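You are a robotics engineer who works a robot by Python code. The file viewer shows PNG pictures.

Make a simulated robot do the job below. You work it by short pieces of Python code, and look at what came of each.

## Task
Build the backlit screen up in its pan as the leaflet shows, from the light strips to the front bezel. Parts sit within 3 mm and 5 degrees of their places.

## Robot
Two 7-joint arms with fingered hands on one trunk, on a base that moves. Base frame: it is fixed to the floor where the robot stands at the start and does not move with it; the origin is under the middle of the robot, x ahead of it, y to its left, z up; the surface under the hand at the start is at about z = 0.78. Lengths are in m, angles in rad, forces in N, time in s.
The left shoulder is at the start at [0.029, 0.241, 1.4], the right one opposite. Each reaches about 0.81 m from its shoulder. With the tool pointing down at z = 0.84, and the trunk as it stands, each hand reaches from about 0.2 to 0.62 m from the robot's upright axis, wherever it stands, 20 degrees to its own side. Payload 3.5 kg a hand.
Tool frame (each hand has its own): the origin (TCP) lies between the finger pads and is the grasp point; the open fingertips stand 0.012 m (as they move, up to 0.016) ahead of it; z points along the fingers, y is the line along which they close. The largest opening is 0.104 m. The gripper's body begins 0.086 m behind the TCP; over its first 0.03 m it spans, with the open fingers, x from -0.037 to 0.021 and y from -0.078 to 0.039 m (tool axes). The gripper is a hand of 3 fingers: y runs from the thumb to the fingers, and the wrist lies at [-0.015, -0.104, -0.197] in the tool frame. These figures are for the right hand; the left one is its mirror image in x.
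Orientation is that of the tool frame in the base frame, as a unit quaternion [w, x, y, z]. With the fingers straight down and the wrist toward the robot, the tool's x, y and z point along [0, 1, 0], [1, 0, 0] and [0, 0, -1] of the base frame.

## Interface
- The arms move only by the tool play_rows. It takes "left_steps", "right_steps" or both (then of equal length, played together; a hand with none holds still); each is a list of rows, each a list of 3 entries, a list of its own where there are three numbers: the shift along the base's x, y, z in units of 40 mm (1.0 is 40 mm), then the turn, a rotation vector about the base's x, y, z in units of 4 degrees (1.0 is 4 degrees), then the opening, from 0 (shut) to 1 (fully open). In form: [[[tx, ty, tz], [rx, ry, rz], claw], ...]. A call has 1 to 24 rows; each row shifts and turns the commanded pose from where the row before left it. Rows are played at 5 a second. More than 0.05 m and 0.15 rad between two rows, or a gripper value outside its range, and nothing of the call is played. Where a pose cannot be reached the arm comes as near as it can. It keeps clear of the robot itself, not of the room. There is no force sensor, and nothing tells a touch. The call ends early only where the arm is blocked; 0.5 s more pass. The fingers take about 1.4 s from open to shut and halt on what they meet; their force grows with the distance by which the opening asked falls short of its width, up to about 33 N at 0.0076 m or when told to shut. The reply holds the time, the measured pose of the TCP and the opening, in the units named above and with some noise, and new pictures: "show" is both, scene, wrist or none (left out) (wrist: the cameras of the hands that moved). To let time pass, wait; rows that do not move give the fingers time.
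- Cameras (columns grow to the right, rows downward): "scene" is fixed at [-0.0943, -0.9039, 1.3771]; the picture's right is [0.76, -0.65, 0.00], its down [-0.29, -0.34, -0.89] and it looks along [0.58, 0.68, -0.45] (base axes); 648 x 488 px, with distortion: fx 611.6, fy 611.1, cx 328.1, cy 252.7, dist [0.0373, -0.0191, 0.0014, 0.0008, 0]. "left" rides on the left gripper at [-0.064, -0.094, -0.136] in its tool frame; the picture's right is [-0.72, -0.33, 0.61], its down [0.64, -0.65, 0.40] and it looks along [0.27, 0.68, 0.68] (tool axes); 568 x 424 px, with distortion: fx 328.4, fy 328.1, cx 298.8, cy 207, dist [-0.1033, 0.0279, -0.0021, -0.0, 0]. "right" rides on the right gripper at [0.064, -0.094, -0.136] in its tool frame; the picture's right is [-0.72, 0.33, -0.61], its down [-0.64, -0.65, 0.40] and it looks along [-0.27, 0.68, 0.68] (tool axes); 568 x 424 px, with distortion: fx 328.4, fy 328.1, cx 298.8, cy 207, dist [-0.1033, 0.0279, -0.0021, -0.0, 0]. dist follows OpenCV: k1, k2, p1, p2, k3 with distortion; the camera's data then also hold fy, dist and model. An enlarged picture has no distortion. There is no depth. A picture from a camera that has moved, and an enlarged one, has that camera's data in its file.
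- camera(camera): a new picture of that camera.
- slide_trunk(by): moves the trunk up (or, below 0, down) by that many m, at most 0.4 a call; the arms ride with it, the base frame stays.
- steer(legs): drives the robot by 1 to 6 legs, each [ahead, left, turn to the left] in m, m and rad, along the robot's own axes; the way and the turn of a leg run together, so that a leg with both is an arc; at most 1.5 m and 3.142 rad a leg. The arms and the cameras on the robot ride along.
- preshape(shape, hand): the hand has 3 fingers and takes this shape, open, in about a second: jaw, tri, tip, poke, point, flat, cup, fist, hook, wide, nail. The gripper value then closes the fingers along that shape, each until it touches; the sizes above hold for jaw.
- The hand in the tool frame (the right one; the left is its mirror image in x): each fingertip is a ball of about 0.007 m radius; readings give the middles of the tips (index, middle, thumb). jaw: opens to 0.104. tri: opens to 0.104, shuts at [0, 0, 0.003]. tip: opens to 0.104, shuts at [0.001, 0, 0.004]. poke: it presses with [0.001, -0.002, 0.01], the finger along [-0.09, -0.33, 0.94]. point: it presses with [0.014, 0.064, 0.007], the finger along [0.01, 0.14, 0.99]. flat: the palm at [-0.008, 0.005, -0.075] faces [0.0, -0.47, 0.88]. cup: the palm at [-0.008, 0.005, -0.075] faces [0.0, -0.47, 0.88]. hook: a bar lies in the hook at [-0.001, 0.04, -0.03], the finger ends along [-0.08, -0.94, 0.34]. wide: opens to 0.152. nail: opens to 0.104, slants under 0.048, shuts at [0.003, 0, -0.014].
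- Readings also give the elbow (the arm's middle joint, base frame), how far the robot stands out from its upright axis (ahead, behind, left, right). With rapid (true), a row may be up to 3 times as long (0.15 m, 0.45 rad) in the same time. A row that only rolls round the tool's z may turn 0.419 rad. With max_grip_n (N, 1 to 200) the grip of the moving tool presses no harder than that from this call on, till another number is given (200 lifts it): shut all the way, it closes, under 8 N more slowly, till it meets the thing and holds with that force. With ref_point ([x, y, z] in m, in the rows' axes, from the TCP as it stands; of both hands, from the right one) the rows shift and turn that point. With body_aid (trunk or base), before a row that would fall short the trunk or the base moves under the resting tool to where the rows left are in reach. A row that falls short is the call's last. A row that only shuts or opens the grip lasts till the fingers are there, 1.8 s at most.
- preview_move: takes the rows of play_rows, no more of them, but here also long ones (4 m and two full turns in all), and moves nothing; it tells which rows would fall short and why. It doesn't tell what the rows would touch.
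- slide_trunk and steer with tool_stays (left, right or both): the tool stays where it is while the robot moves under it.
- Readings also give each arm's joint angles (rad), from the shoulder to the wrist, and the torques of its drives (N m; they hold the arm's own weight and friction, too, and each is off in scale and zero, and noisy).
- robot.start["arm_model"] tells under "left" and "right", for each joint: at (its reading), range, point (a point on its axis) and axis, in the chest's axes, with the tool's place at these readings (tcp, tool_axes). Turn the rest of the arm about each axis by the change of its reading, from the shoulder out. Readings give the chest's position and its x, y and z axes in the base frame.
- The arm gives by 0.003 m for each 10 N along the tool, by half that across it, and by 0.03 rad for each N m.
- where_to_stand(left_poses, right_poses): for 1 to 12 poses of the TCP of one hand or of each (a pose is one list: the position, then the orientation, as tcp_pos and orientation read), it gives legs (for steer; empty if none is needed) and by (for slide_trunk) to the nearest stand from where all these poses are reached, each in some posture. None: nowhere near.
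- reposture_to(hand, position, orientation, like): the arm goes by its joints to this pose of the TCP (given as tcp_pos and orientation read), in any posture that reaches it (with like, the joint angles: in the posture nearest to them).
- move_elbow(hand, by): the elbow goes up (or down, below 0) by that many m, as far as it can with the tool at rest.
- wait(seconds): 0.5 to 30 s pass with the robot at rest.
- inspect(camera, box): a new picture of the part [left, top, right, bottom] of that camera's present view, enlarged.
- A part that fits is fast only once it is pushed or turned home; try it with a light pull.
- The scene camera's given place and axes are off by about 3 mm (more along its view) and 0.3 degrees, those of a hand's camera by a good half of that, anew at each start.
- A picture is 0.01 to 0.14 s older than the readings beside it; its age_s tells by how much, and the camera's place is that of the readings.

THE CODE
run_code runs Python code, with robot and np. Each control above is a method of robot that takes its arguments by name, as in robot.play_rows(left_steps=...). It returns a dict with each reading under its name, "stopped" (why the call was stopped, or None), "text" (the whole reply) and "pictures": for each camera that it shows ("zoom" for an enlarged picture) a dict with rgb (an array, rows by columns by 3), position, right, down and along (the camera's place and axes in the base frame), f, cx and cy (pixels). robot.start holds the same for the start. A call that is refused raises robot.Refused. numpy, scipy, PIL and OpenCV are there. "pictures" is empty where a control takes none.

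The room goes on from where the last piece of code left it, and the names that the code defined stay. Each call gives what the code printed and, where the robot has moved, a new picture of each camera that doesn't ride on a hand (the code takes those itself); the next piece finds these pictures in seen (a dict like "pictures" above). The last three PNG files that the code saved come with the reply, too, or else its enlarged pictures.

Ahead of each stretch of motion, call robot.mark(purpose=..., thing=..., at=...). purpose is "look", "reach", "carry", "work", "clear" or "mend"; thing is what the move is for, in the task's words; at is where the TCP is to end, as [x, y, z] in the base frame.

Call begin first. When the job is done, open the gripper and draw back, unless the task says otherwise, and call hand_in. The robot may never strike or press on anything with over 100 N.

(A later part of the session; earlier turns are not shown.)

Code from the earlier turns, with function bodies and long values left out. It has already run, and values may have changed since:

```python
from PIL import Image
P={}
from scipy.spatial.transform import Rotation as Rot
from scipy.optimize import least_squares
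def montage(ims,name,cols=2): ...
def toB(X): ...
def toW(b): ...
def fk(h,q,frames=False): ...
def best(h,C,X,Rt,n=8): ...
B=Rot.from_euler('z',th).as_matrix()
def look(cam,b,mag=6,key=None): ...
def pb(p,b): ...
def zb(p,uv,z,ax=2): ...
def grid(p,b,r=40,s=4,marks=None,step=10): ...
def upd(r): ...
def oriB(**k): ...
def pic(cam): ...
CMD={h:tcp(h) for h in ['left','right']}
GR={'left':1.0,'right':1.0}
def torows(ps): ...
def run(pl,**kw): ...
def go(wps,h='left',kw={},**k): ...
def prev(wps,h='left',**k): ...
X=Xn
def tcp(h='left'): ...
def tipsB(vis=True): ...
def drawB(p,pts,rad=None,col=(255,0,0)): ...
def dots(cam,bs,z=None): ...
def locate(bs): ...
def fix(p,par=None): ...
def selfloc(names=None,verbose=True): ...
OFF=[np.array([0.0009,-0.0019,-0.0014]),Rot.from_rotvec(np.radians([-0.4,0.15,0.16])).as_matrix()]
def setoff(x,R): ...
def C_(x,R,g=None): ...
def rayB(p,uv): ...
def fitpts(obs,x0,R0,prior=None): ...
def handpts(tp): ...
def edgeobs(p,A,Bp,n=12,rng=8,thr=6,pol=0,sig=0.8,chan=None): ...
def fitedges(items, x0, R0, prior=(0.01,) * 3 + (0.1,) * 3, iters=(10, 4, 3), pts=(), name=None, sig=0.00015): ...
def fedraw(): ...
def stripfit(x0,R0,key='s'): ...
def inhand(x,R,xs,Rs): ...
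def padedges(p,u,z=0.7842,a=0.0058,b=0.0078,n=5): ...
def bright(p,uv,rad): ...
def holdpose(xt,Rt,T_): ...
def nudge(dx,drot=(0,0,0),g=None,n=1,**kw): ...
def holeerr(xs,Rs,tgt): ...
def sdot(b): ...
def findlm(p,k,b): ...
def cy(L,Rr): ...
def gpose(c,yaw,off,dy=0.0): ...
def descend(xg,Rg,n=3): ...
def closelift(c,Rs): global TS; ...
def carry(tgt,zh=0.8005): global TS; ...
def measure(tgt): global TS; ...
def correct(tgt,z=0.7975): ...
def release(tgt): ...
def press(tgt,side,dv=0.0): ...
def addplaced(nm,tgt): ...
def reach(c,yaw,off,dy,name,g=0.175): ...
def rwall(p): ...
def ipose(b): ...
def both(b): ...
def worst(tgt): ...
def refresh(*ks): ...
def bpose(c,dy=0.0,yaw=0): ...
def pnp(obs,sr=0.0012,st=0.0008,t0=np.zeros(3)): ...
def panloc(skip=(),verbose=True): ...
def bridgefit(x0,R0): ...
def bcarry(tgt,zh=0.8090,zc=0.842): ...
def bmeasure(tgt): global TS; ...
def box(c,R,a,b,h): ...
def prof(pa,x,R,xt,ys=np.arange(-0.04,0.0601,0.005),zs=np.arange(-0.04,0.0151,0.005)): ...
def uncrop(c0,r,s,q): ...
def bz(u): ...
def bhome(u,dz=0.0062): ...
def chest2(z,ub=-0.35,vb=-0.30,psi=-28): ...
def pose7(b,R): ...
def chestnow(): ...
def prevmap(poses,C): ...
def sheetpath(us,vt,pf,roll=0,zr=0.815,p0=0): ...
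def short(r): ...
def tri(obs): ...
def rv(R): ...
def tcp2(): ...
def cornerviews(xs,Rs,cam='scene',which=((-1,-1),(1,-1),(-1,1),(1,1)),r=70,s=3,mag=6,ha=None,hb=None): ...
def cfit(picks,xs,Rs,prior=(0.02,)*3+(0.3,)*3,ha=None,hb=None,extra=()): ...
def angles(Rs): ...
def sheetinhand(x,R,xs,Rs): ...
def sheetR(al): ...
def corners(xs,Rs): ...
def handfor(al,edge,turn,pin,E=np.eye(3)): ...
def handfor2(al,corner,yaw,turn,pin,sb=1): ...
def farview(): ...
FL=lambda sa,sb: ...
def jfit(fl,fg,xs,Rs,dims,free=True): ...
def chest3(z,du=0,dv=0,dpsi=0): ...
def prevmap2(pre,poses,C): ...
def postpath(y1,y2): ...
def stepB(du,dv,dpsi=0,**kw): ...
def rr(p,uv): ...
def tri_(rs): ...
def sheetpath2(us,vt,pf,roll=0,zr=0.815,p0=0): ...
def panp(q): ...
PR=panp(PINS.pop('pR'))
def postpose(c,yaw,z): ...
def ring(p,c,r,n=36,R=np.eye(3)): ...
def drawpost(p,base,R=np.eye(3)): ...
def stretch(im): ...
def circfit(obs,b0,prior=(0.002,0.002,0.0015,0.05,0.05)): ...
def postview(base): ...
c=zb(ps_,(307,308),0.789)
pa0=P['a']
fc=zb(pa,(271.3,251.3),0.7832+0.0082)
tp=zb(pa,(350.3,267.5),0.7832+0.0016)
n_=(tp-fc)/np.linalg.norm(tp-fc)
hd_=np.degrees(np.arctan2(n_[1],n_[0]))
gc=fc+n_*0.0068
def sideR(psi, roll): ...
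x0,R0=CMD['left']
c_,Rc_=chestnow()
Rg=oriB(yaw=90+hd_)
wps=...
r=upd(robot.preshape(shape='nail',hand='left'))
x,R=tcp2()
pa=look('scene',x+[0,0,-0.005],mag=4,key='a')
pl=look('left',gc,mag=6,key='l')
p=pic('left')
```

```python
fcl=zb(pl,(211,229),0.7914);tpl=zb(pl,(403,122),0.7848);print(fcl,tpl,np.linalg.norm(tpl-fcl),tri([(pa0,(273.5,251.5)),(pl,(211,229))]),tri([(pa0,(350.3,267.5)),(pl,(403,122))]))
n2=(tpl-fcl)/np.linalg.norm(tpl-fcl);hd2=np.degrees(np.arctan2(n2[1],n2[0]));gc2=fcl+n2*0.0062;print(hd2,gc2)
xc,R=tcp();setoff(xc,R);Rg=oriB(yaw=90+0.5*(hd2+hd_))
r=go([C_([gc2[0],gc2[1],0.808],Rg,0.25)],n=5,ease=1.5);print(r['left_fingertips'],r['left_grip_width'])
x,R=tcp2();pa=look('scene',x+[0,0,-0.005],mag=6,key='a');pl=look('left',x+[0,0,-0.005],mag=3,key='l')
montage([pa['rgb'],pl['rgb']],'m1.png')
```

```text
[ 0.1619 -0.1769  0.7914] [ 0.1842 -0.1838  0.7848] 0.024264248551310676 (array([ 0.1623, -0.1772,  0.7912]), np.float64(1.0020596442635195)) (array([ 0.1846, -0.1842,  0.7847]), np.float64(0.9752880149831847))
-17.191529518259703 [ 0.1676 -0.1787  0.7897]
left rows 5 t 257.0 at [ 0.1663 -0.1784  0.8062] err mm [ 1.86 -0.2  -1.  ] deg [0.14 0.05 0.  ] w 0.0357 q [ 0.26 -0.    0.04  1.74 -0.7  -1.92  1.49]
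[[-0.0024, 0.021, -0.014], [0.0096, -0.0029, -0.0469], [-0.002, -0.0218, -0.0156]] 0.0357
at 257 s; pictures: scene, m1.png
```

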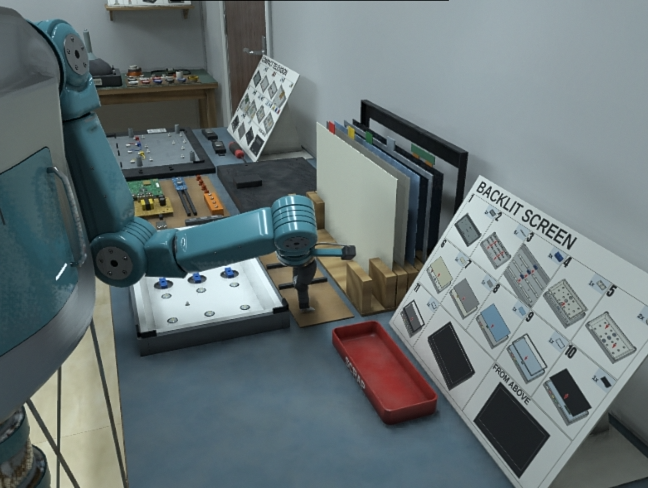

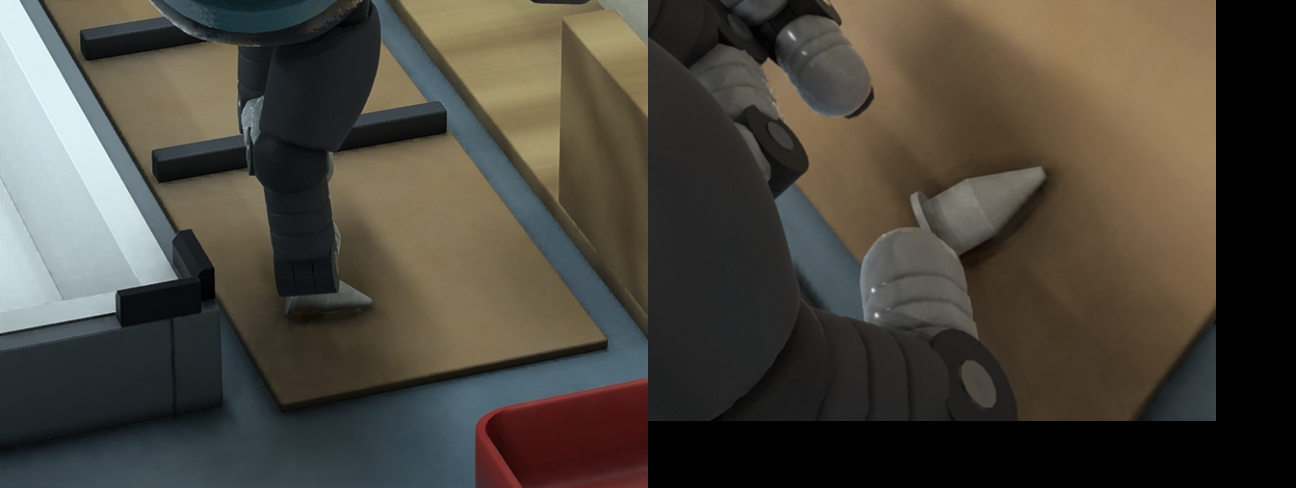

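```python
xc,R=tcp();fcl=zb(pl,zb and pb(pl,fcl),0.7914) if False else fcl
pl=look('left',gc2,mag=6,key='l');Image.fromarray(grid(pl,gc2,150,2,marks=[pb(pl,fcl),pb(pl,tpl)],step=20)).save('m2.png')
setoff(xc,R);Rg=oriB(pitch=2,yaw=90+hd2);tg=fcl+n2*0.0072
xg=tg-Rg@[-0.002,-0.0004,-0.0148];xg[2]=0.7782;print(xg,xc)
r=go([C_(xg+[0,0,0.012],Rg,0.2),C_(xg,Rg,0.18)],n=6,ease=2,rnd=0.004);print(r['left_fingertips'],r['left_grip_width'],r['left_joint torques'])
x,R=tcp2();pa=look('scene',gc2,mag=6,key='a');pl=look('left',gc2,mag=4,key='l')
montage([pa['rgb'],pl['rgb']],'m1.png')
```

```text
[ 0.1669 -0.1775  0.7782] [ 0.1663 -0.1784  0.8062]
left rows 6 t 258.8 at [ 0.1673 -0.1773  0.7778] err mm [ 2.26  0.05 -1.32] deg [-0.02  0.11 -0.22] w 0.021 q [ 0.24 -0.01  0.04  1.64 -0.71 -1.83  1.56]
[[-0.0026, 0.016, -0.014], [0.0096, -0.0029, -0.0469], [-0.0024, -0.0198, -0.0154]] 0.021 [7.27, 0.47, -0.12, 4.49, -0.65, 0.06, 0.06]
at 259 s; pictures: scene, m2.png, m1.png
```

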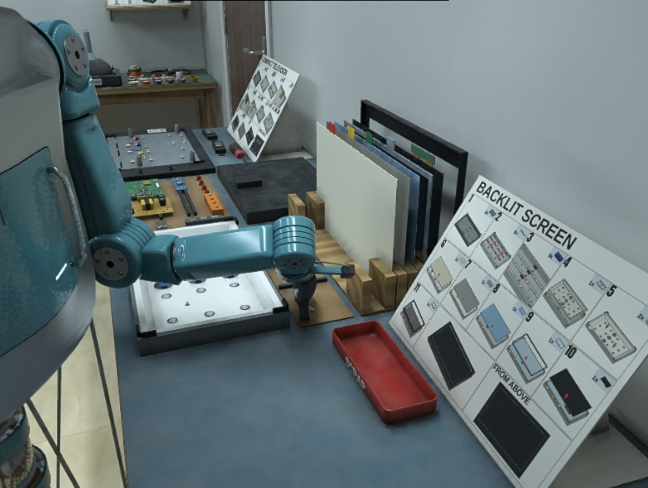

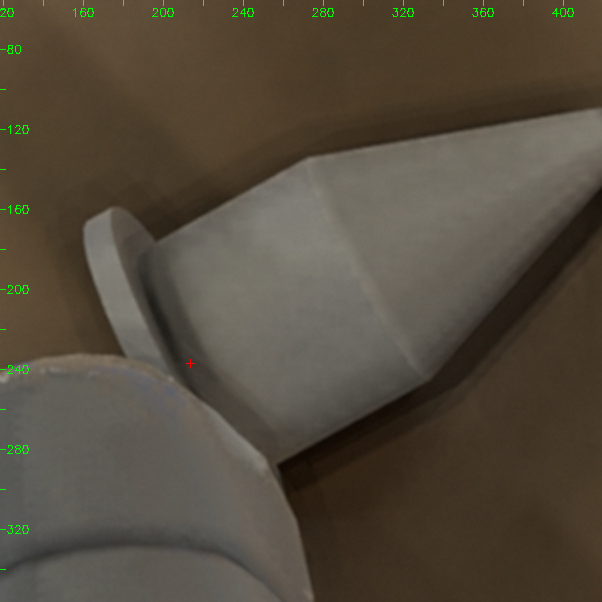

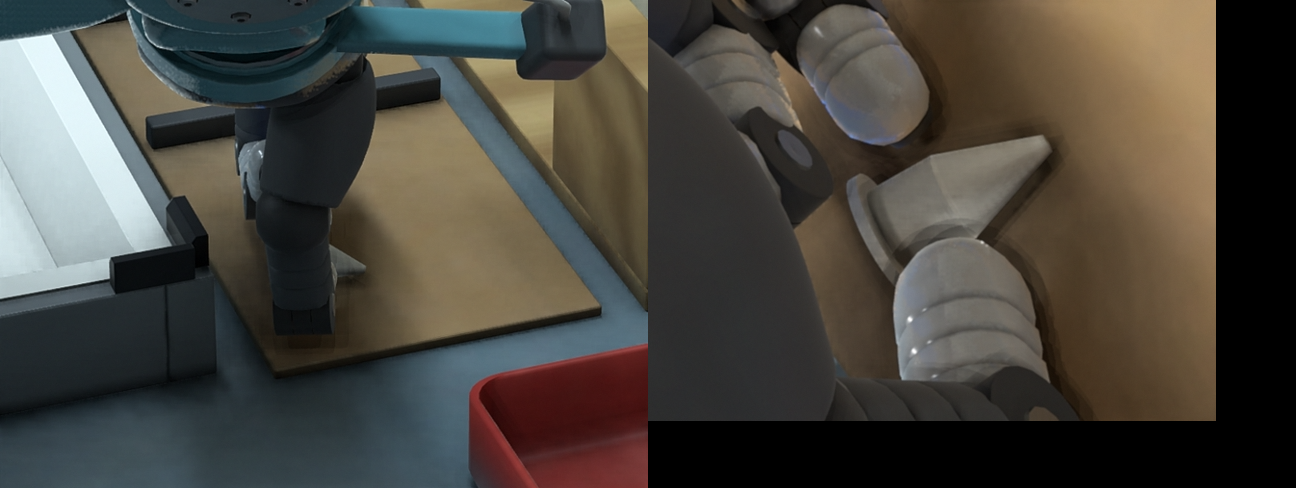

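```python
x0,R0=CMD['left']
r=run({'left':[(x0,R0,0.18),(x0+[0,0,-0.0009],R0,0.18),(x0+[0,0,-0.0009],R0,0.0)]},max_grip_n=5);print(r['left_fingertips'],r['left_grip_width'])
pl=look('left',gc2,mag=4,key='l');i1=pl['rgb']
x0,R0=CMD['left']
if r['left_fingertips'][0][1]-r['left_fingertips'][2][1]>0.016:
    r=run({'left':[(x0,R0,0.0),(x0+[0,0,0.005],R0,0.0),(x0+[0,0,0.013],R0,0.0)]});print(r['left_fingertips'],r['left_grip_width'])
x,R=tcp2();pa=look('scene',gc2,mag=6,key='a');pl=look('left',x+R@[-0.002,0,-0.012],mag=4,key='l')
montage([i1,pl['rgb'],pa['rgb']],'m1.png',cols=2)
```

```text
left rows 2 t 260.3 at [ 0.1687 -0.1779  0.7776] err mm [ 3.64 -0.59 -0.58] deg [-0.08  0.06 -0.23] w 0.008 q [ 0.24 -0.01  0.04  1.64 -0.71 -1.83  1.56]
[[-0.0032, 0.0099, -0.0143], [0.0088, -0.0046, -0.0511], [-0.0036, -0.0127, -0.0164]] 0.008
left rows 2 t 261.2 at [ 0.168  -0.178   0.7905] err mm [ 2.97 -0.71 -0.73] deg [-0.13 -0.05 -0.15] w 0.0062 q [ 0.24 -0.01  0.03  1.68 -0.72 -1.86  1.53]
[[-0.0032, 0.0099, -0.0143], [0.0097, -0.0028, -0.0576], [-0.0017, -0.0126, -0.0149]] 0.0062
at 261 s; pictures: scene, m1.png
```

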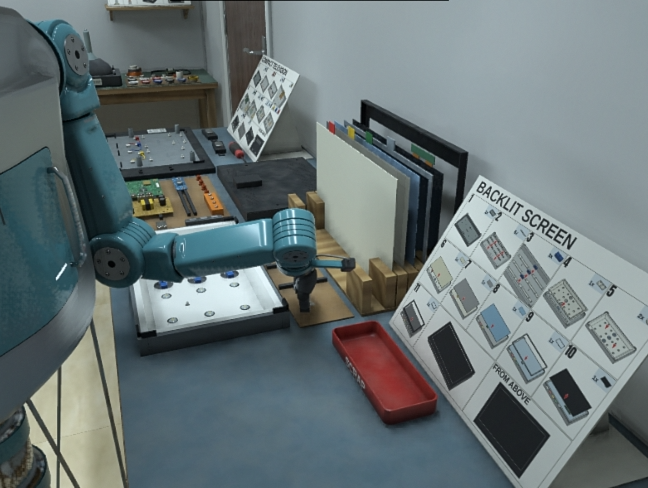

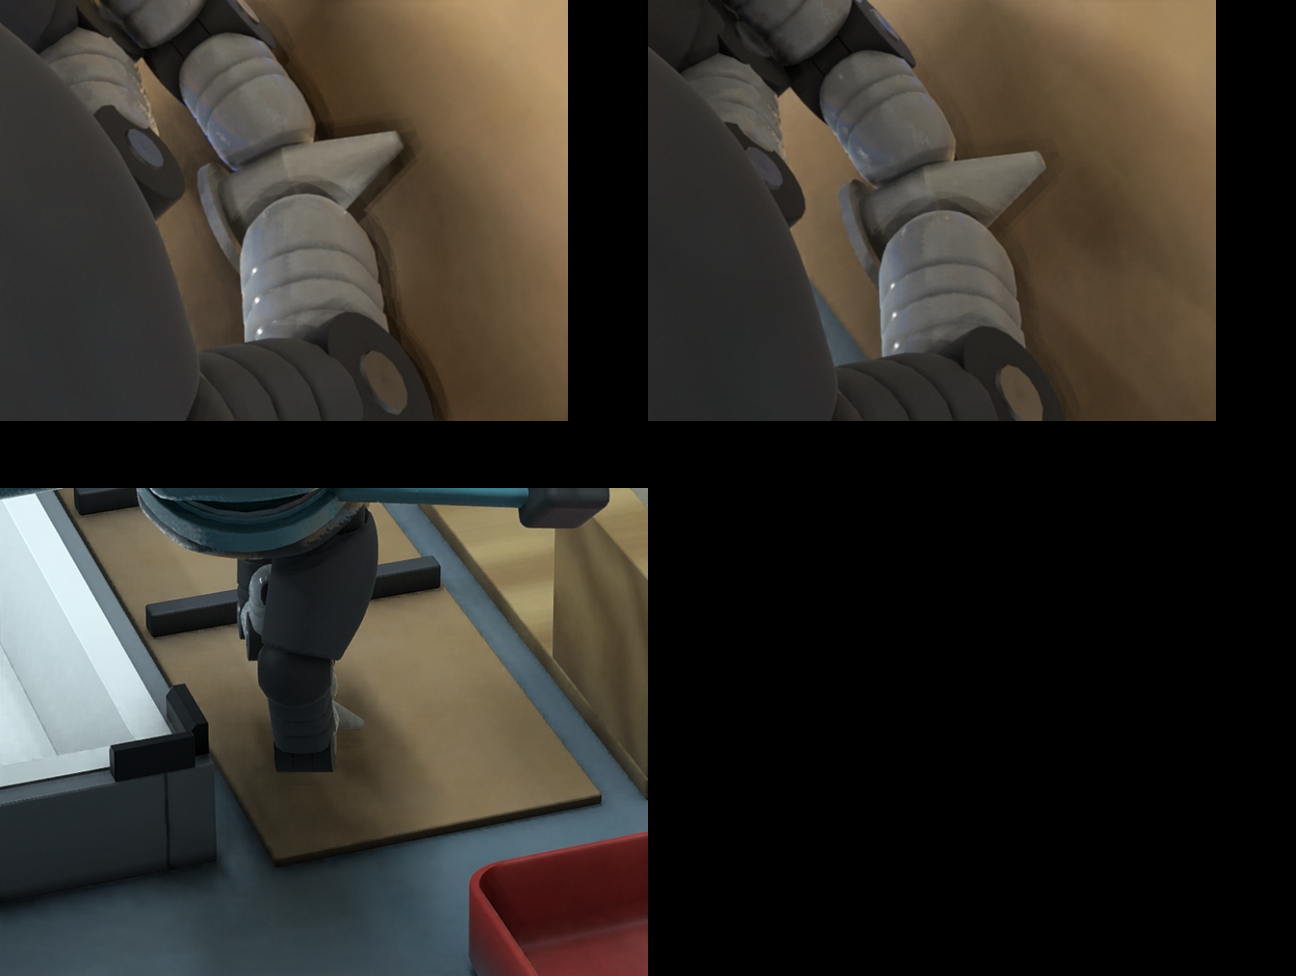

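```python
print([ (k,toB(v)) for k,v in X.items()] if isinstance(X,dict) else np.round([toB(q) for q in X],4))
ps_=pic('scene');bl=zb(ps_,(390,325),0.779);print('leaflet foot',bl,'top',zb(ps_,(480,176),bl[1],ax=1))
x,R=tcp2();setoff(x,R);PC=np.array([-0.0025,-0.0013,-0.0146])
Rg=oriB(pitch=2,yaw=90);xg=np.array([0.2485,-0.185,0.868])-Rg@PC
wps=[C_([x[0],x[1],0.835],R),C_(xg+[-0.015,0,0.012],Rg),C_(xg,Rg)]
prev(wps+[C_(xg+[0,0,-0.018],Rg)],v=0.02)
```

```text
[('bez_TL', array([0.4537, 0.22  , 1.0652])), ('bez_TR', array([ 0.4529, -0.2204,  1.0663])), ('blue_TL', array([0.3696, 0.207 , 1.027 ])), ('blue_TR', array([ 0.3685, -0.2088,  1.0282])), ('diff_TL', array([0.3267, 0.2083, 1.0274])), ('diff_TR', array([ 0.3265, -0.2089,  1.0283])), ('frame_TL', array([0.3933, 0.2069, 1.0266])), ('frame_TR', array([ 0.3938, -0.2094,  1.0278])), ('grey_TL', array([ 0.3928, -0.0252,  1.0485])), ('grey_TR', array([ 0.394 , -0.0551,  1.0481])), ('grey_sheetTR', array([ 0.3503, -0.2084,  1.0279])), ('hB1', array([0.2785, 0.0468, 0.842 ])), ('hB2', array([ 0.2784, -0.0479,  0.8426])), ('hBL', array([0.279 , 0.1371, 0.8418])), ('hM1', array([0.2781, 0.0466, 0.9074])), ('hM2', array([ 0.2777, -0.0476,  0.9075])), ('hMR', array([ 0.2777, -0.1376,  0.9073])), ('hT2', array([ 0.2769, -0.048 ,  0.9726])), ('hTR', array([ 0.2768, -0.1377,  0.9727])), ('lensA_L', array([0.161 , 0.0046, 0.7997])), ('lensA_R', array([ 0.161 , -0.0854,  0.7997])), ('lensB_L', array([0.195 , 0.0046, 0.7997])), ('lensB_R', array([ 0.195 , -0.0854,  0.7997])), ('lensC_L', array([0.2289, 0.0046, 0.7997])), ('lensC_R', array([ 0.229 , -0.0854,  0.7997])), ('lensD_L', array([0.1611, 0.1798, 0.7997])), ('lensD_R', array([0.1611, 0.0899, 0.7997])), ('lensE_L', array([0.1951, 0.1798, 0.7997])), ('lensE_R', array([0.1951, 0.0898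, 0.7997])), ('lensF_L', array([0.2291, 0.1797, 0.7997])), ('lensF_R', array([0.2291, 0.0897, 0.7997])), ('pL', array([0.2782, 0.0917, 0.8745])), ('pR', array([ 0.277 , -0.0927,  0.9398])), ('panel_TR', array([ 0.4165, -0.2071,  1.0269])), ('pcb_TL', array([ 0.4149, -0.0861,  1.0486])), ('pcb_TR', array([ 0.415 , -0.1752,  1.0482])), ('pin_far', array([ 0.0648, -0.0002,  0.7881])), ('pin_mid', array([-0.0002, -0.0007,  0.7885])), ('pin_near', array([-0.0654, -0.0003,  0.7888])), ('ptfarL', array([0.0649, 0.1572, 0.7867])), ('ptmid', array([-0.0002, -0.0001,  0.7911])), ('ptmidL', array([-0.0001,  0.0269,  0.7869])), ('ptmidR', array([-0.0003, -0.0271,  0.7868])), ('ptnearL', array([-0.0652,  0.1579,  0.7859])), ('ptpostL', array([0.0324, 0.0919, 0.7955])), ('red_TL', array([0.3272, 0.1262, 1.0475])), ('red_TR', array([0.3255, 0.0927, 1.0494])), ('refl_floorTR', array([ 0.2771, -0.1787,  1.002 ])), ('refl_rimTR', array([ 0.3012, -0.1986,  1.0175])), ('yel_TL', array([0.3505, 0.0747, 1.0484])), ('yel_TR', array([0.3501, 0.0437, 1.049 ]))]
leaflet foot [ 0.2974 -0.2693  0.779 ] top [ 0.4485 -0.2693  1.0401]
10 every row is in reach
left fingertips at the last pose, as now bent (base frame): [[0.58, -0.176, 0.85], [0.564, -0.184, 0.893], [0.571, -0.196, 0.85]]
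at 261 s; pictures: scene
```

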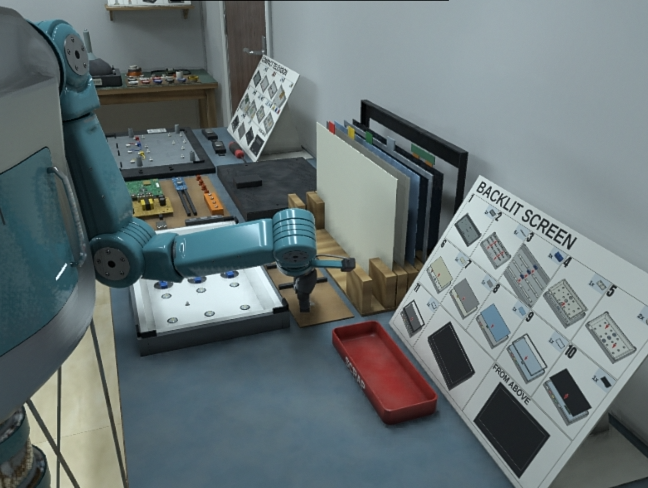

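```python
r=go(wps,v=0.02,rnd=0.015);print(r['left_fingertips'],r['left_grip_width'])
x,R=tcp2();pc=x+R@PC;print(pc)
pa=look('scene',pc+[0.005,0,-0.005],mag=6,key='a');pl=look('left',pc+[0.005,0,-0.005],mag=4,key='l')
mk=[[0.261,-0.231,0.852],[0.261,-0.151,0.852],[0.261,-0.185,0.852],[0.276,-0.231,0.852],[0.276,-0.185,0.852]]
montage([grid(pl,pc+[0.005,0,-0.005],200,2,marks=[pb(pl,m) for m in mk],step=20),grid(pa,pc+[0.005,0,-0.005],130,3,marks=[pb(pa,m) for m in mk],step=20)],'m1.png',cols=2)
```

```text
left rows 9 t 263.4 at [ 0.245  -0.1843  0.8551] err mm [ 1.38 -1.1   0.84] deg [ 0.12 -0.07  0.23] w 0.0062 q [ 0.66 -0.03  0.19  1.31 -0.84 -1.99  1.63]
[[-0.0032, 0.0099, -0.0143], [0.0097, -0.0028, -0.0576], [-0.0017, -0.0126, -0.0149]] 0.0062
[ 0.2478 -0.1854  0.8701]
at 263 s; pictures: scene, m1.png
```

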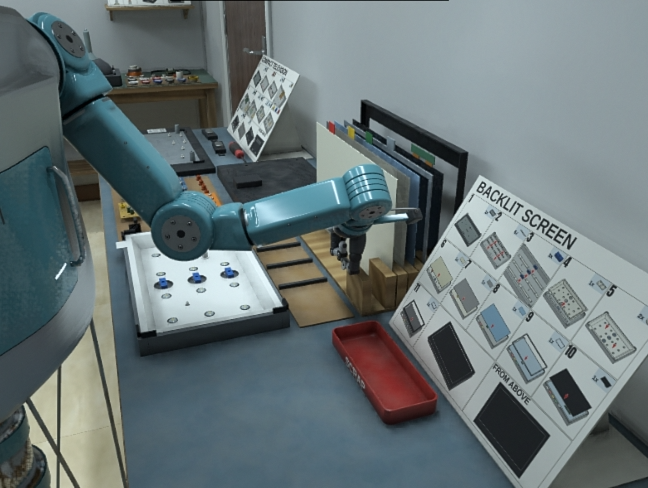

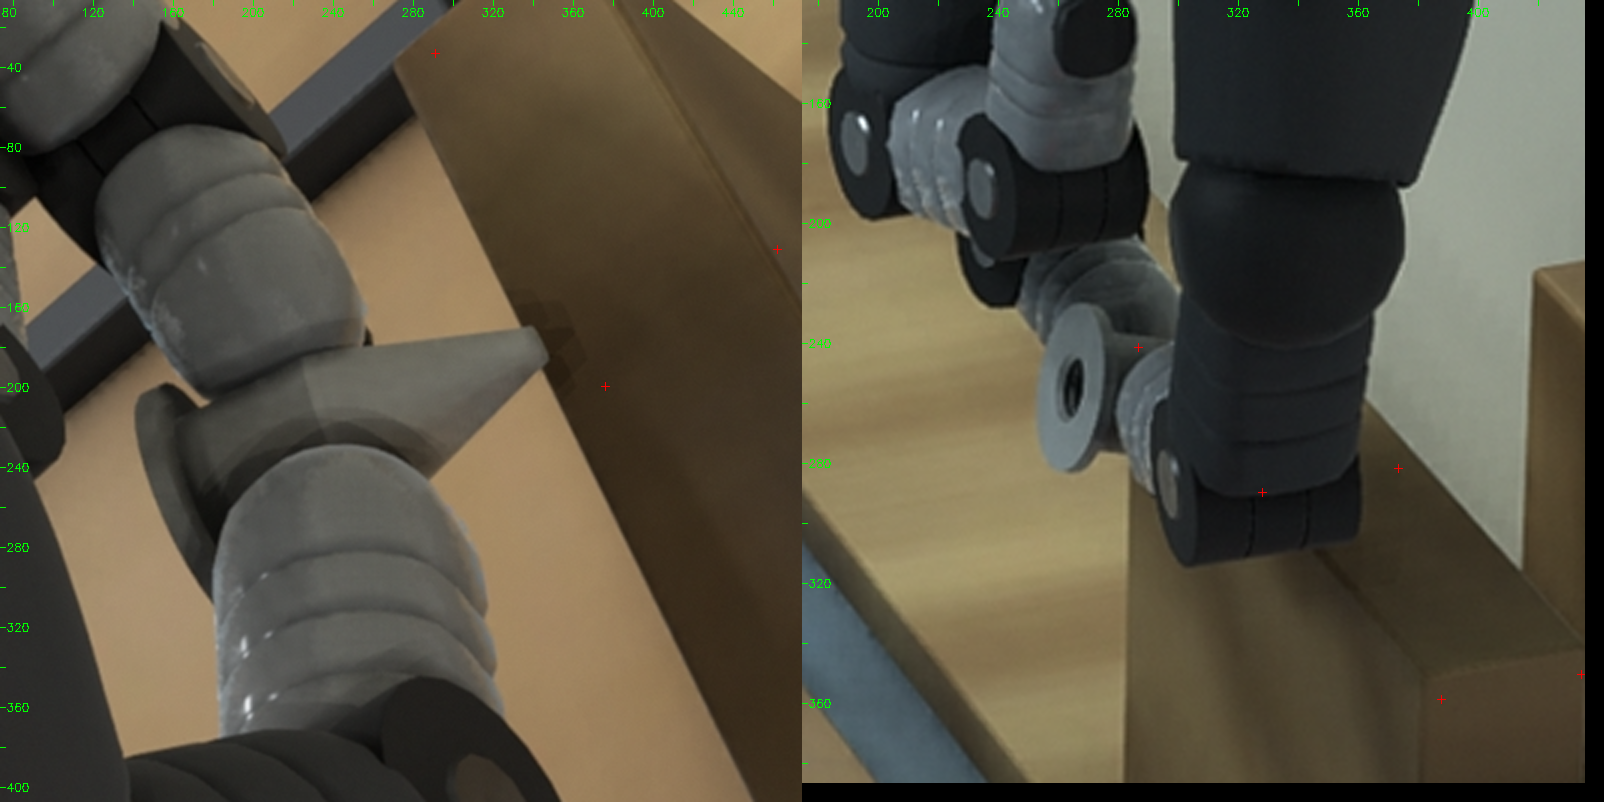

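```python
o1,d1=rayB(pl,(270,38));o2,d2=rayB(pl,(450,405));N=np.cross(d1,d2);o3,d3=rayB(pa,(381,351));E=o3+d3*((o1-o3)@N)/(d3@N);print('edge',E,zb(pl,(270,38),E[2]),zb(pl,(450,405),E[2]))
def circfit2(obs,b0,n0,prior=(0.003,0.003,0.003,0.2,0.2)):
    rs=[(rayB(p,np.array(uv,float)),r_,h) for p,uv,r_,h in obs];n0=np.array(n0)/np.linalg.norm(n0);e1=np.cross(n0,[0.3,0.9,0.1]);e1/=np.linalg.norm(e1);e2=np.cross(n0,e1)
    def f(z):
        n=n0+z[3]*e1+z[4]*e2;n/=np.linalg.norm(n);o=[]
        for (oo,d),r_,h in rs:
            c=b0+z[:3]+n*h
            if r_==0:o+=list(np.cross(c-oo,d)/0.00015)
            elif r_<0:
                N=np.cross(d,n);N/=np.linalg.norm(N);o.append((abs((c-oo)@N)+r_)/0.00015)
            else:
                t=np.linspace(0,2*np.pi,720);a1=np.cross(n,e2);a1/=np.linalg.norm(a1);a2=np.cross(n,a1);Q=c+r_*(np.cos(t)[:,None]*a1+np.sin(t)[:,None]*a2);D=np.linalg.norm(np.cross(Q-oo,d),axis=1);o.append(D.min()/0.00015)
        return np.r_[o,z/np.array(prior)]
    s=least_squares(f,np.zeros(5),x_scale=1e-3,loss='soft_l1',diff_step=None);print('res mm',(s.fun[:-5]*0.15).round(2))
    n=n0+s.x[3]*e1+s.x[4]*e2;return b0+s.x[:3],n/np.linalg.norm(n)
n0=np.array([0.966,0,-0.26])
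obs=[(pl,(342.5,180),0,0.0243),(pa,(264.5,255),0,0),(pl,(172,211),-0.006,0.005),(pl,(224,186),-0.006,0.01),(pl,(224,186),0.006,0.011),(pa,(280,276),-0.006,0.005),(pa,(282,237.5),-0.006,0.005),(pl,(141,215),0.0085,0),(pl,(152,262),0.0085,0)]
bq,nq=circfit2(obs,pc-0.0075*n0+[0,0,-0.0025],n0);print(bq,nq,'in tool',(bq-x)@R,nq@R,'pinch h, off',(pc-bq)@nq,np.cross(pc-bq,nq))
```

```text
edge [ 0.2588 -0.2308  0.855 ] [ 0.2587 -0.1517  0.855 ] [ 0.2588 -0.2163  0.855 ]
res mm [-0.07 -0.07 -0.03 -0.03 -0.11 -0.22  0.22 -0.01  0.53  0.37 -0.78  0.69  0.05]
[ 0.2396 -0.1848  0.8676] [ 0.9768 -0.2058 -0.0586] in tool [ 0.0057 -0.0008 -0.0121] [-0.9754 -0.2144  0.0506] pinch h, off 0.008007202869136849 [ 0.0005  0.0029 -0.0012]
at 263 s; pictures: none, as the robot has not moved
```

```python
x0,R0=CMD['left']
r=go([(x0+[-0.0003,0,-0.009],R0),(x0+[-0.0003,0,-0.0152],R0)],n=7,ease=2,rnd=0.001);print(r['left_fingertips'],r['left_grip_width'])
x,R=tcp2();pc=x+R@PC;print(pc)
pa=look('scene',pc+[0.005,0,-0.005],mag=6,key='a');pl=look('left',pc+[0.005,0,0],mag=4,key='l')
montage([grid(pl,pc+[0.005,0,0],170,2,marks=[],step=20),grid(pa,pc+[-0.002,0,-0.002],68,5,marks=[],step=10)],'m1.png',cols=2)
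```

```text
left rows 7 t 265.2 at [ 0.245  -0.1835  0.8377] err mm [ 1.73 -0.35 -1.36] deg [ 0.02 -0.19  0.02] w 0.0067 q [ 0.65 -0.03  0.2   1.27 -0.83 -1.94  1.66]
[[-0.0032, 0.0099, -0.0143], [0.0097, -0.0028, -0.0576], [-0.0017, -0.0126, -0.0149]] 0.0067
[ 0.2475 -0.1854  0.8532]
at 265 s; pictures: scene, m1.png
```

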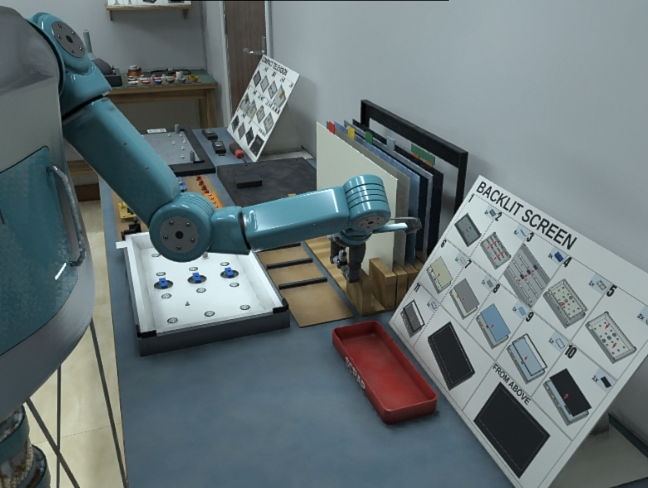

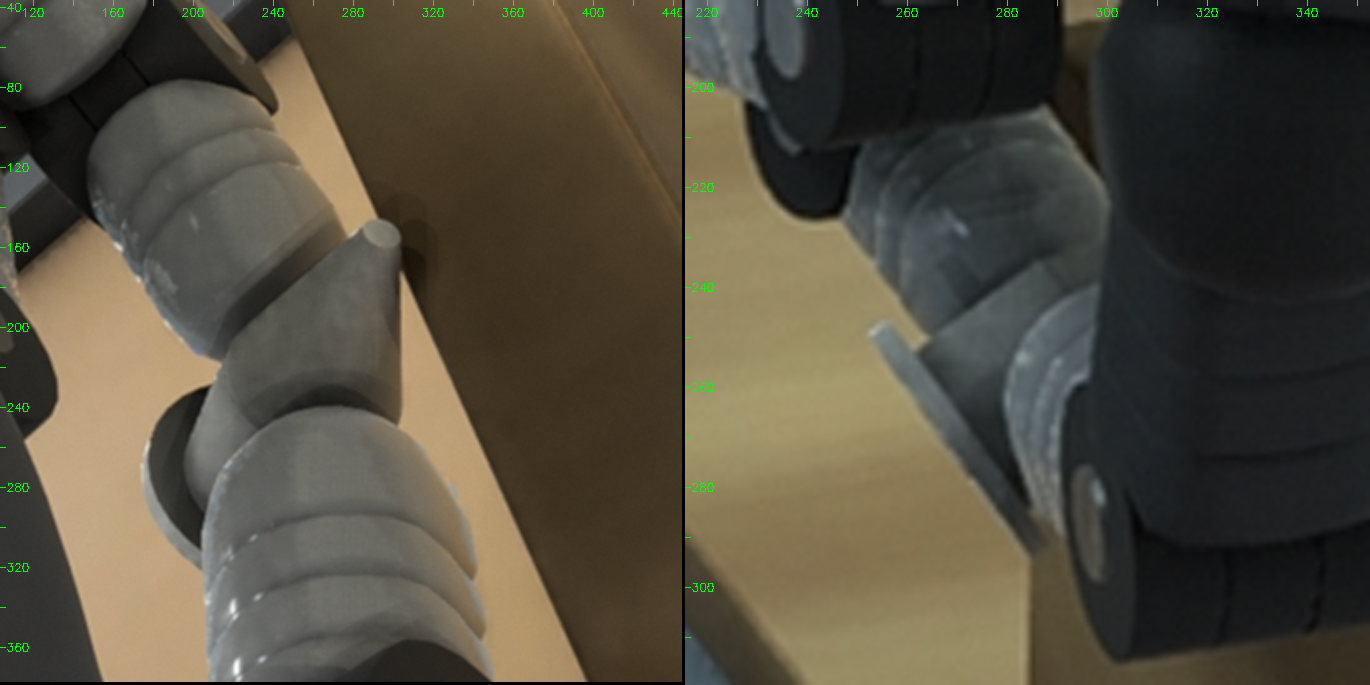

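```python
n0=np.array([0.77,-0.18,0.6])
obs=[(pl,(293,153.5),0,0.0243),(pa,(268.7,271.7),0,0),(pa,(252.7,249.5),0.0085,0),(pa,(285,294),0.0085,0),(pa,(264,251),-0.006,0.003),(pa,(285,236),-0.006,0.01),(pl,(174.5,272),0.0085,0),(pl,(184,243),0.0085,0),(pl,(184,300),0.0085,0),(pl,(304,240),0.006,0.011)]
bq,nq=circfit2(obs,pc-0.008*n0+[0.0017,0,-0.002],n0);TB,TN=(bq-x)@R,nq@R;print(bq,nq,'in tool',TB,TN,'pinch h, off',(pc-bq)@nq,np.cross(pc-bq,nq))
def uprightR(psi):
    a=TN;b=np.array([0,0,1.])-a*a[2];b/=np.linalg.norm(b);c=np.cross(a,b)
    A=np.array([0,0,1.]);Bv=np.array([np.cos(np.radians(psi)),np.sin(np.radians(psi)),0]);return np.c_[A,Bv,np.cross(A,Bv)]@np.c_[a,b,c].T
print(uprightR(-80))
x0,R0=CMD['left'];setoff(x,R)
for psi in(-95,-80,-60,-40):
    Rh=uprightR(psi);xh=np.r_[PR[:2],0.799]-Rh@TB
    mid=Rot.from_rotvec(0.5*Rot.from_matrix(Rh@R.T).as_rotvec()).as_matrix()@R
    ps=[C_(x+[-0.012,0,0.012],R),C_([0.12,-0.13,0.86],mid),C_(xh+[0.01,0,0.035],Rh),C_(xh,Rh),C_(xh+[0,0,-0.01],Rh)]
    print(psi,robot.preview_move(left_steps=torows([(x0,R0,0.0)]+[(a,b,0.0) for a,b,_ in ps]))['text'].split('\n')[0])
    print('  heights over floor when seated',{k:round(float((xh+[0,0,-0.0104]+Rh@np.array(q))[2]-0.7886-r_),4) for k,q,r_ in[('idx',[-0.003,0.0099,-0.0143],0.0075),('th',[-0.002,-0.0126,-0.0149],0.0075),('iDIP',[-0.003,0.028,-0.021],0.011),('tDIP',[-0.002,-0.031,-0.022],0.0125),('mPIP',[0.012,0.04,-0.04],0.012),('mDIP',[0.011,0.012,-0.038],0.012),('iPIP',[-0.006,0.045,-0.045],0.012)]})
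```

```text
res mm [ 0.17  0.08 -0.01 -0.27  0.03 -0.13  0.15  0.35 -0.47 -0.81  0.54  1.41  0.03  0.72]
[ 0.2401 -0.1865  0.8461] [0.8461 0.0211 0.5326] in tool [ 0.005  -0.0027 -0.0075] [-0.8474  0.0385 -0.5295] pinch h, off 0.010116146219054777 [ 0.0005  0.0021 -0.0008]
[[-0.0471  0.988   0.1473]
 [ 0.5288  0.1498 -0.8354]
 [-0.8474  0.0385 -0.5295]]
-95 every row is in reach
  heights over floor when seated {'idx': 0.0033, 'th': 0.0019, 'iDIP': 0.0041, 'tDIP': -0.0, 'mPIP': 0.0009, 'mDIP': -0.0004, 'iPIP': 0.019}
-80 every row is in reach
  heights over floor when seated {'idx': 0.0033, 'th': 0.0019, 'iDIP': 0.0041, 'tDIP': -0.0, 'mPIP': 0.0009, 'mDIP': -0.0004, 'iPIP': 0.019}
-60 every row is in reach
  heights over floor when seated {'idx': 0.0033, 'th': 0.0019, 'iDIP': 0.0041, 'tDIP': -0.0, 'mPIP': 0.0009, 'mDIP': -0.0004, 'iPIP': 0.019}
-40 left hand would fall short: row 3, 4, 5 (row 3: joint 7 at its end (1 is at the shoulder); short by 0.007 m and 0.035 rad; another posture of the arm reaches the last pose; with body_aid the robot looks for a place from which the rows are in reach)
  heights over floor when seated {'idx': 0.0033, 'th': 0.0019, 'iDIP': 0.0041, 'tDIP': -0.0, 'mPIP': 0.0009, 'mDIP': -0.0004, 'iPIP': 0.019}
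at 265 s; pictures: scene
```

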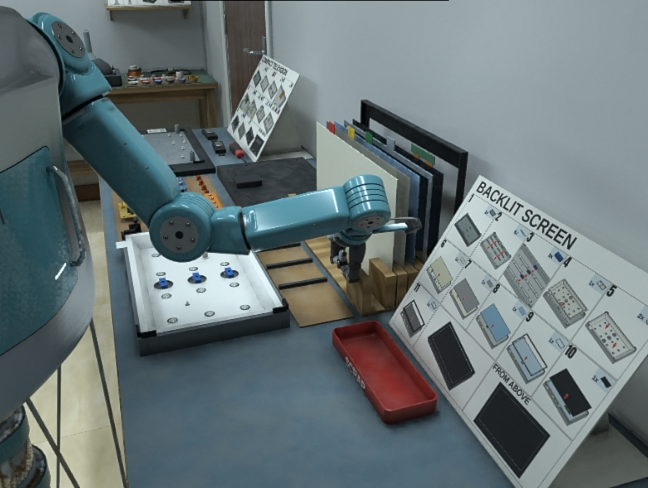

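```python
Rh=uprightR(-85);xh=np.r_[PR[:2],0.8000]-Rh@TB
robot.mark(purpose='carry',thing='post',at=[float(t) for t in toW(xh+[0,0,-0.008])])
dR=Rot.from_matrix(Rh@R.T).as_rotvec();Rf=lambda f:Rot.from_rotvec(f*dR).as_matrix()@R
w1=C_(x+[-0.012,0,0.008],R);OFF[0]=np.array([0.0015,0.0,-0.0012]);OFF[1]=np.eye(3)
wps=[w1,C_(np.array([0.13,-0.14,0.865])-Rf(0.45)@PC,Rf(0.45)),C_(xh+[0.012,0,0.04],Rh),C_(xh,Rh)]
prev(wps,v=0.022,w=0.1,rnd=[0.006,0.04,0.02])
r=go(wps,v=0.022,w=0.1,rnd=[0.006,0.04,0.02]);print(r['left_fingertips'],r['left_grip_width'],toB(r['left_elbow']))
x,R=panloc();bq=x+R@TB;print(bq)
pa=look('scene',bq+[0,0,0.005],key='a');pl=look('left',bq+[0,0,0.005],mag=5,key='l')
montage([grid(pl,bq+[0,0,0.005],170,2,marks=[pb(pl,bq),pb(pl,bq+R@TN*0.0243)],step=20),grid(pa,bq+[0,0,0.006],68,5,marks=[pb(pa,bq),pb(pa,bq+R@TN*0.0243)],step=10)],'m1.png',cols=2)
```

```text
23 every row is in reach
left fingertips at the last pose, as now bent (base frame): [[0.357, -0.003, 0.812], [0.358, 0.042, 0.824], [0.336, 0.005, 0.81]]
left rows 23 t 270.3 at [-0.0299 -0.1023  0.8018] err mm [ 0.28 -0.42  0.28] deg [0.14 0.05 0.02] w 0.0063 q [-1.05  0.55  0.2   1.84 -0.06  0.48  1.65]
[[-0.0032, 0.0099, -0.0143], [0.0097, -0.0028, -0.0576], [-0.0024, -0.0121, -0.0155]] 0.0063 [-0.3076  0.1253  1.1122]
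loc 4 max res 0.24 [-0.0297 -0.1015  0.8018] [-57.79  -3.9    2.22] vs cmd [0.47 0.38 0.29]
[-0.0329 -0.0926  0.8015]
at 270 s; pictures: scene, m1.png
```

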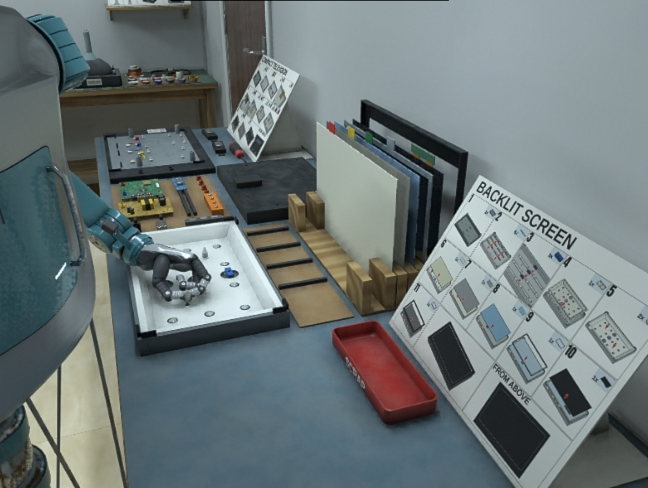

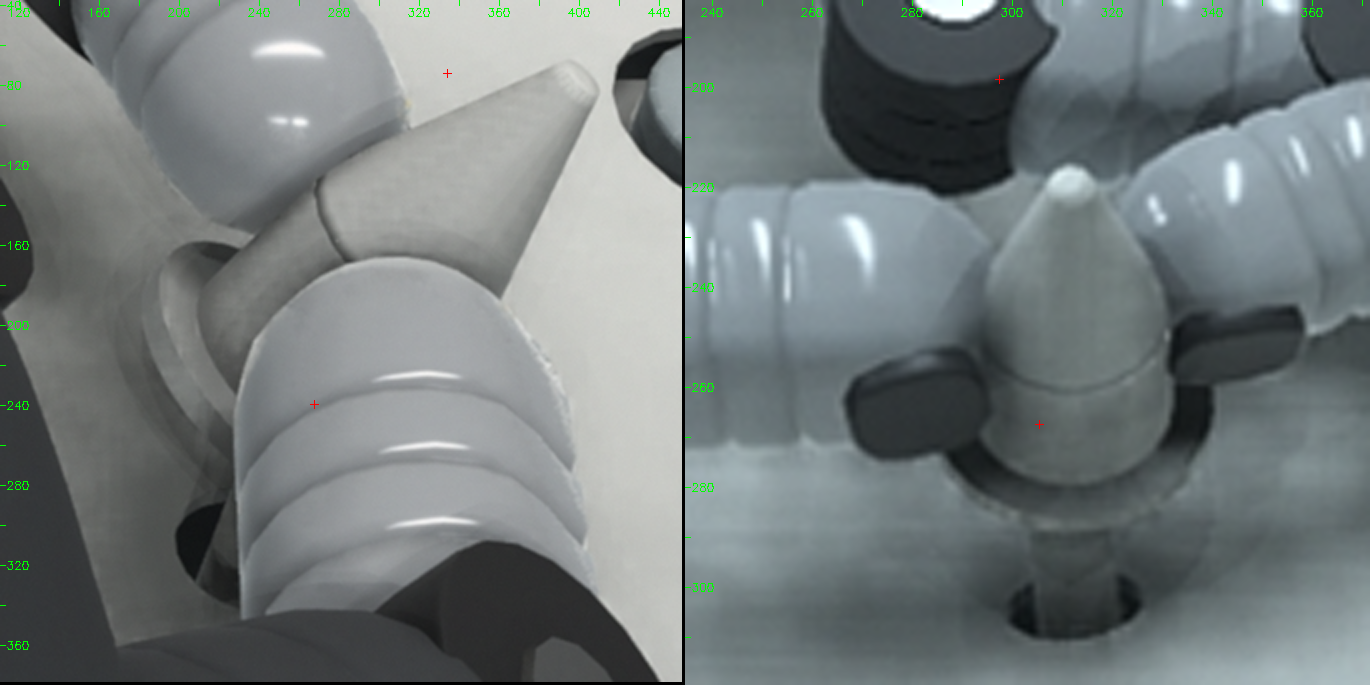

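```python
n0=np.array([0.05,-0.42,0.9])
obs=[(pl,(398,78),0,0.0243),(pa,(311.7,219.5),0,0.0243)]+[(pl,uv,0.006,0.011) for uv in[(269,130),(271,146),(282,165)]]+[(pa,uv,0.006,0.011) for uv in[(297,255),(312,261),(329,254)]]+[(pa,uv,0.0085,0.0012) for uv in[(288,273),(298,283),(312,286),(328,282),(340,264)]]+[(pl,uv,0.0085,0.0012) for uv in[(191,175),(191,200),(205,228)]]
bq,nq=circfit2(obs,bq+[0.001,0.003,0.001],n0);TB,TN=(bq-x)@R,nq@R;pc=x+R@PC;print(bq,nq,np.degrees(np.arccos(nq[2])),'in tool',TB,TN,'pinch h, off',(pc-bq)@nq,np.cross(pc-bq,nq),'vs pin',((bq-PR)*1000).round(2))
Image.fromarray(look('scene',bq+[0,0,0.02],mag=4)['rgb']).resize((1296,976),Image.LANCZOS).save('m2.png')
```

```text
res mm [-0.05  0.02 -0.07  0.07  0.    0.01  0.13  0.03  0.    0.17  0.01  0.11  0.36  0.01  0.02  0.04  0.24  0.12  0.18  0.18]
[-0.0306 -0.0908  0.8009] [ 0.0109 -0.4407  0.8976] 26.156792439360974 in tool [ 0.0064 -0.0003 -0.0086] [-0.9944  0.0179 -0.1039] pinch h, off 0.009471374902528397 [0.0049 0.0014 0.0006] vs pin [1.25 2.19 5.23]
at 270 s; pictures: m2.png
```

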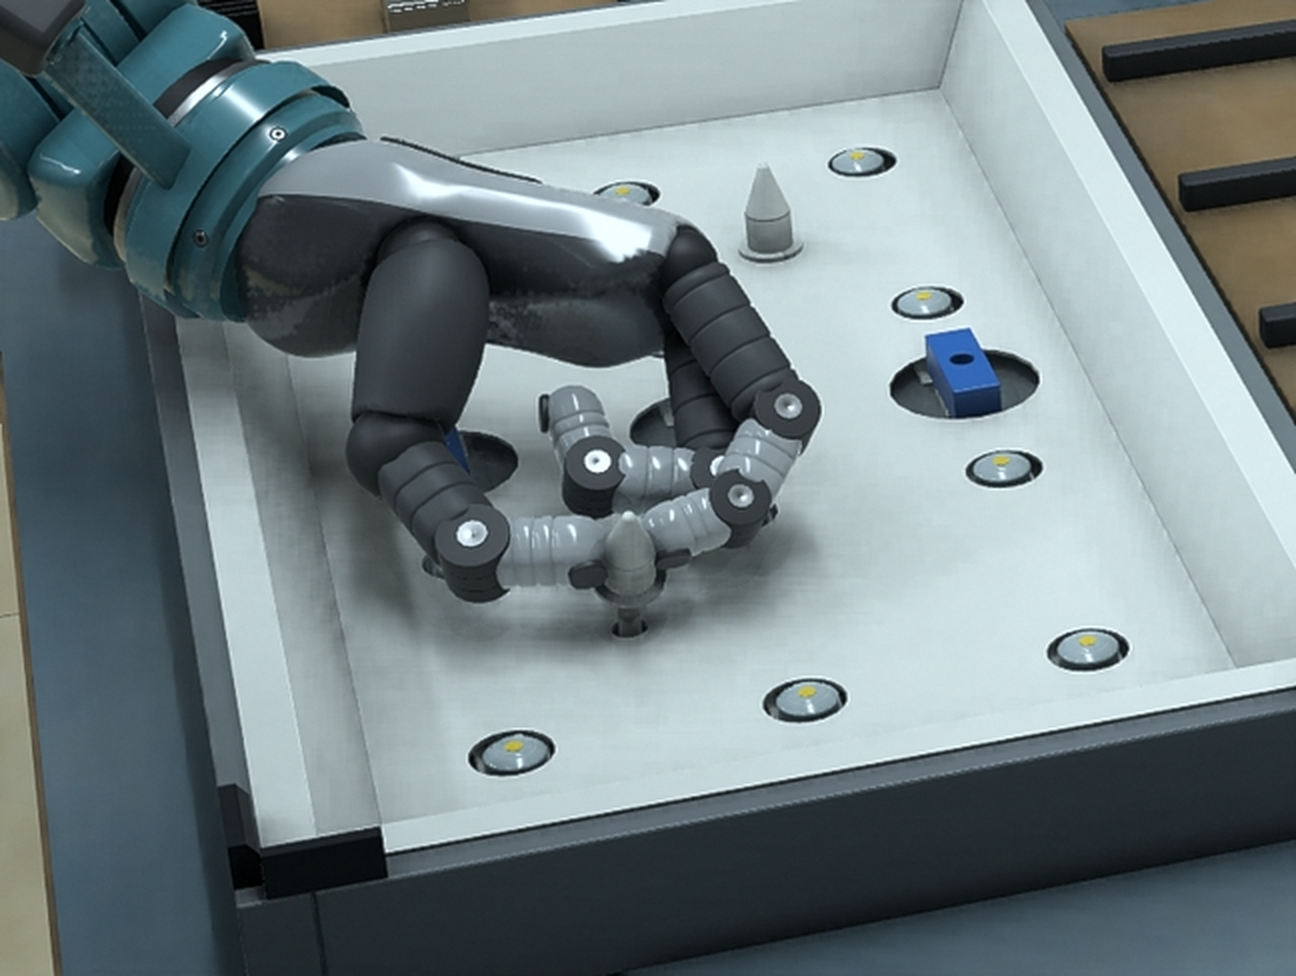

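```python
G=bq+0.0095*nq;GT=(G-x)@R;setoff(x,R)
R1=Rot.from_rotvec(np.radians([-2.5,0,0])).as_matrix()@R;n1=R1@TN
def gp(b,n,R_=R1):return C_(np.array(b)+0.0095*np.array(n)-R_@GT,R_)
r=go([gp([PR[0],PR[1]-0.0001,0.7992],n1),gp([PR[0],PR[1]-0.0001,0.7942],n1)],n=4,ease=1,rnd=0.0008);print(r['left_fingertips'],r['left_grip_width'])
def pv():
    global x,R,pa,pl
    x,R=panloc();b_=x+R@TB;print('if rigid: base',b_,((b_-PR)*1000).round(2))
    pa=look('scene',PR+[0,0,0.005],key='a');pl=look('left',PR+[0,0,0.005],mag=5,key='l')
    montage([grid(pl,PR+[0,0,0.005],170,2,marks=[pb(pl,b_+R@TN*0.0243),pb(pl,PR+[0,0,0.0172])],step=20),grid(pa,PR+[0,0,0.003],68,5,marks=[pb(pa,b_+R@TN*0.0243),pb(pa,PR+[0,0,0.0172])],step=10)],'m1.png',cols=2)
pv()
```

```text
left rows 4 t 272.1 at [-0.0313 -0.1041  0.7957] err mm [ 0.11 -0.03  0.49] deg [ 0.06 -0.09 -0.  ] w 0.0063 q [-1.01  0.54  0.17  1.77 -0.05  0.54  1.66]
[[-0.0044, 0.01, -0.0135], [0.0097, -0.0028, -0.0576], [-0.0033, -0.0127, -0.0149]] 0.0063
loc 4 max res 0.13 [-0.0302 -0.1027  0.7951] [-60.42  -3.94   2.26] vs cmd [ 1.25  1.41 -0.17]
if rigid: base [-0.0311 -0.0921  0.7937] [ 0.79  0.92 -1.99]
at 272 s; pictures: scene, m1.png
```

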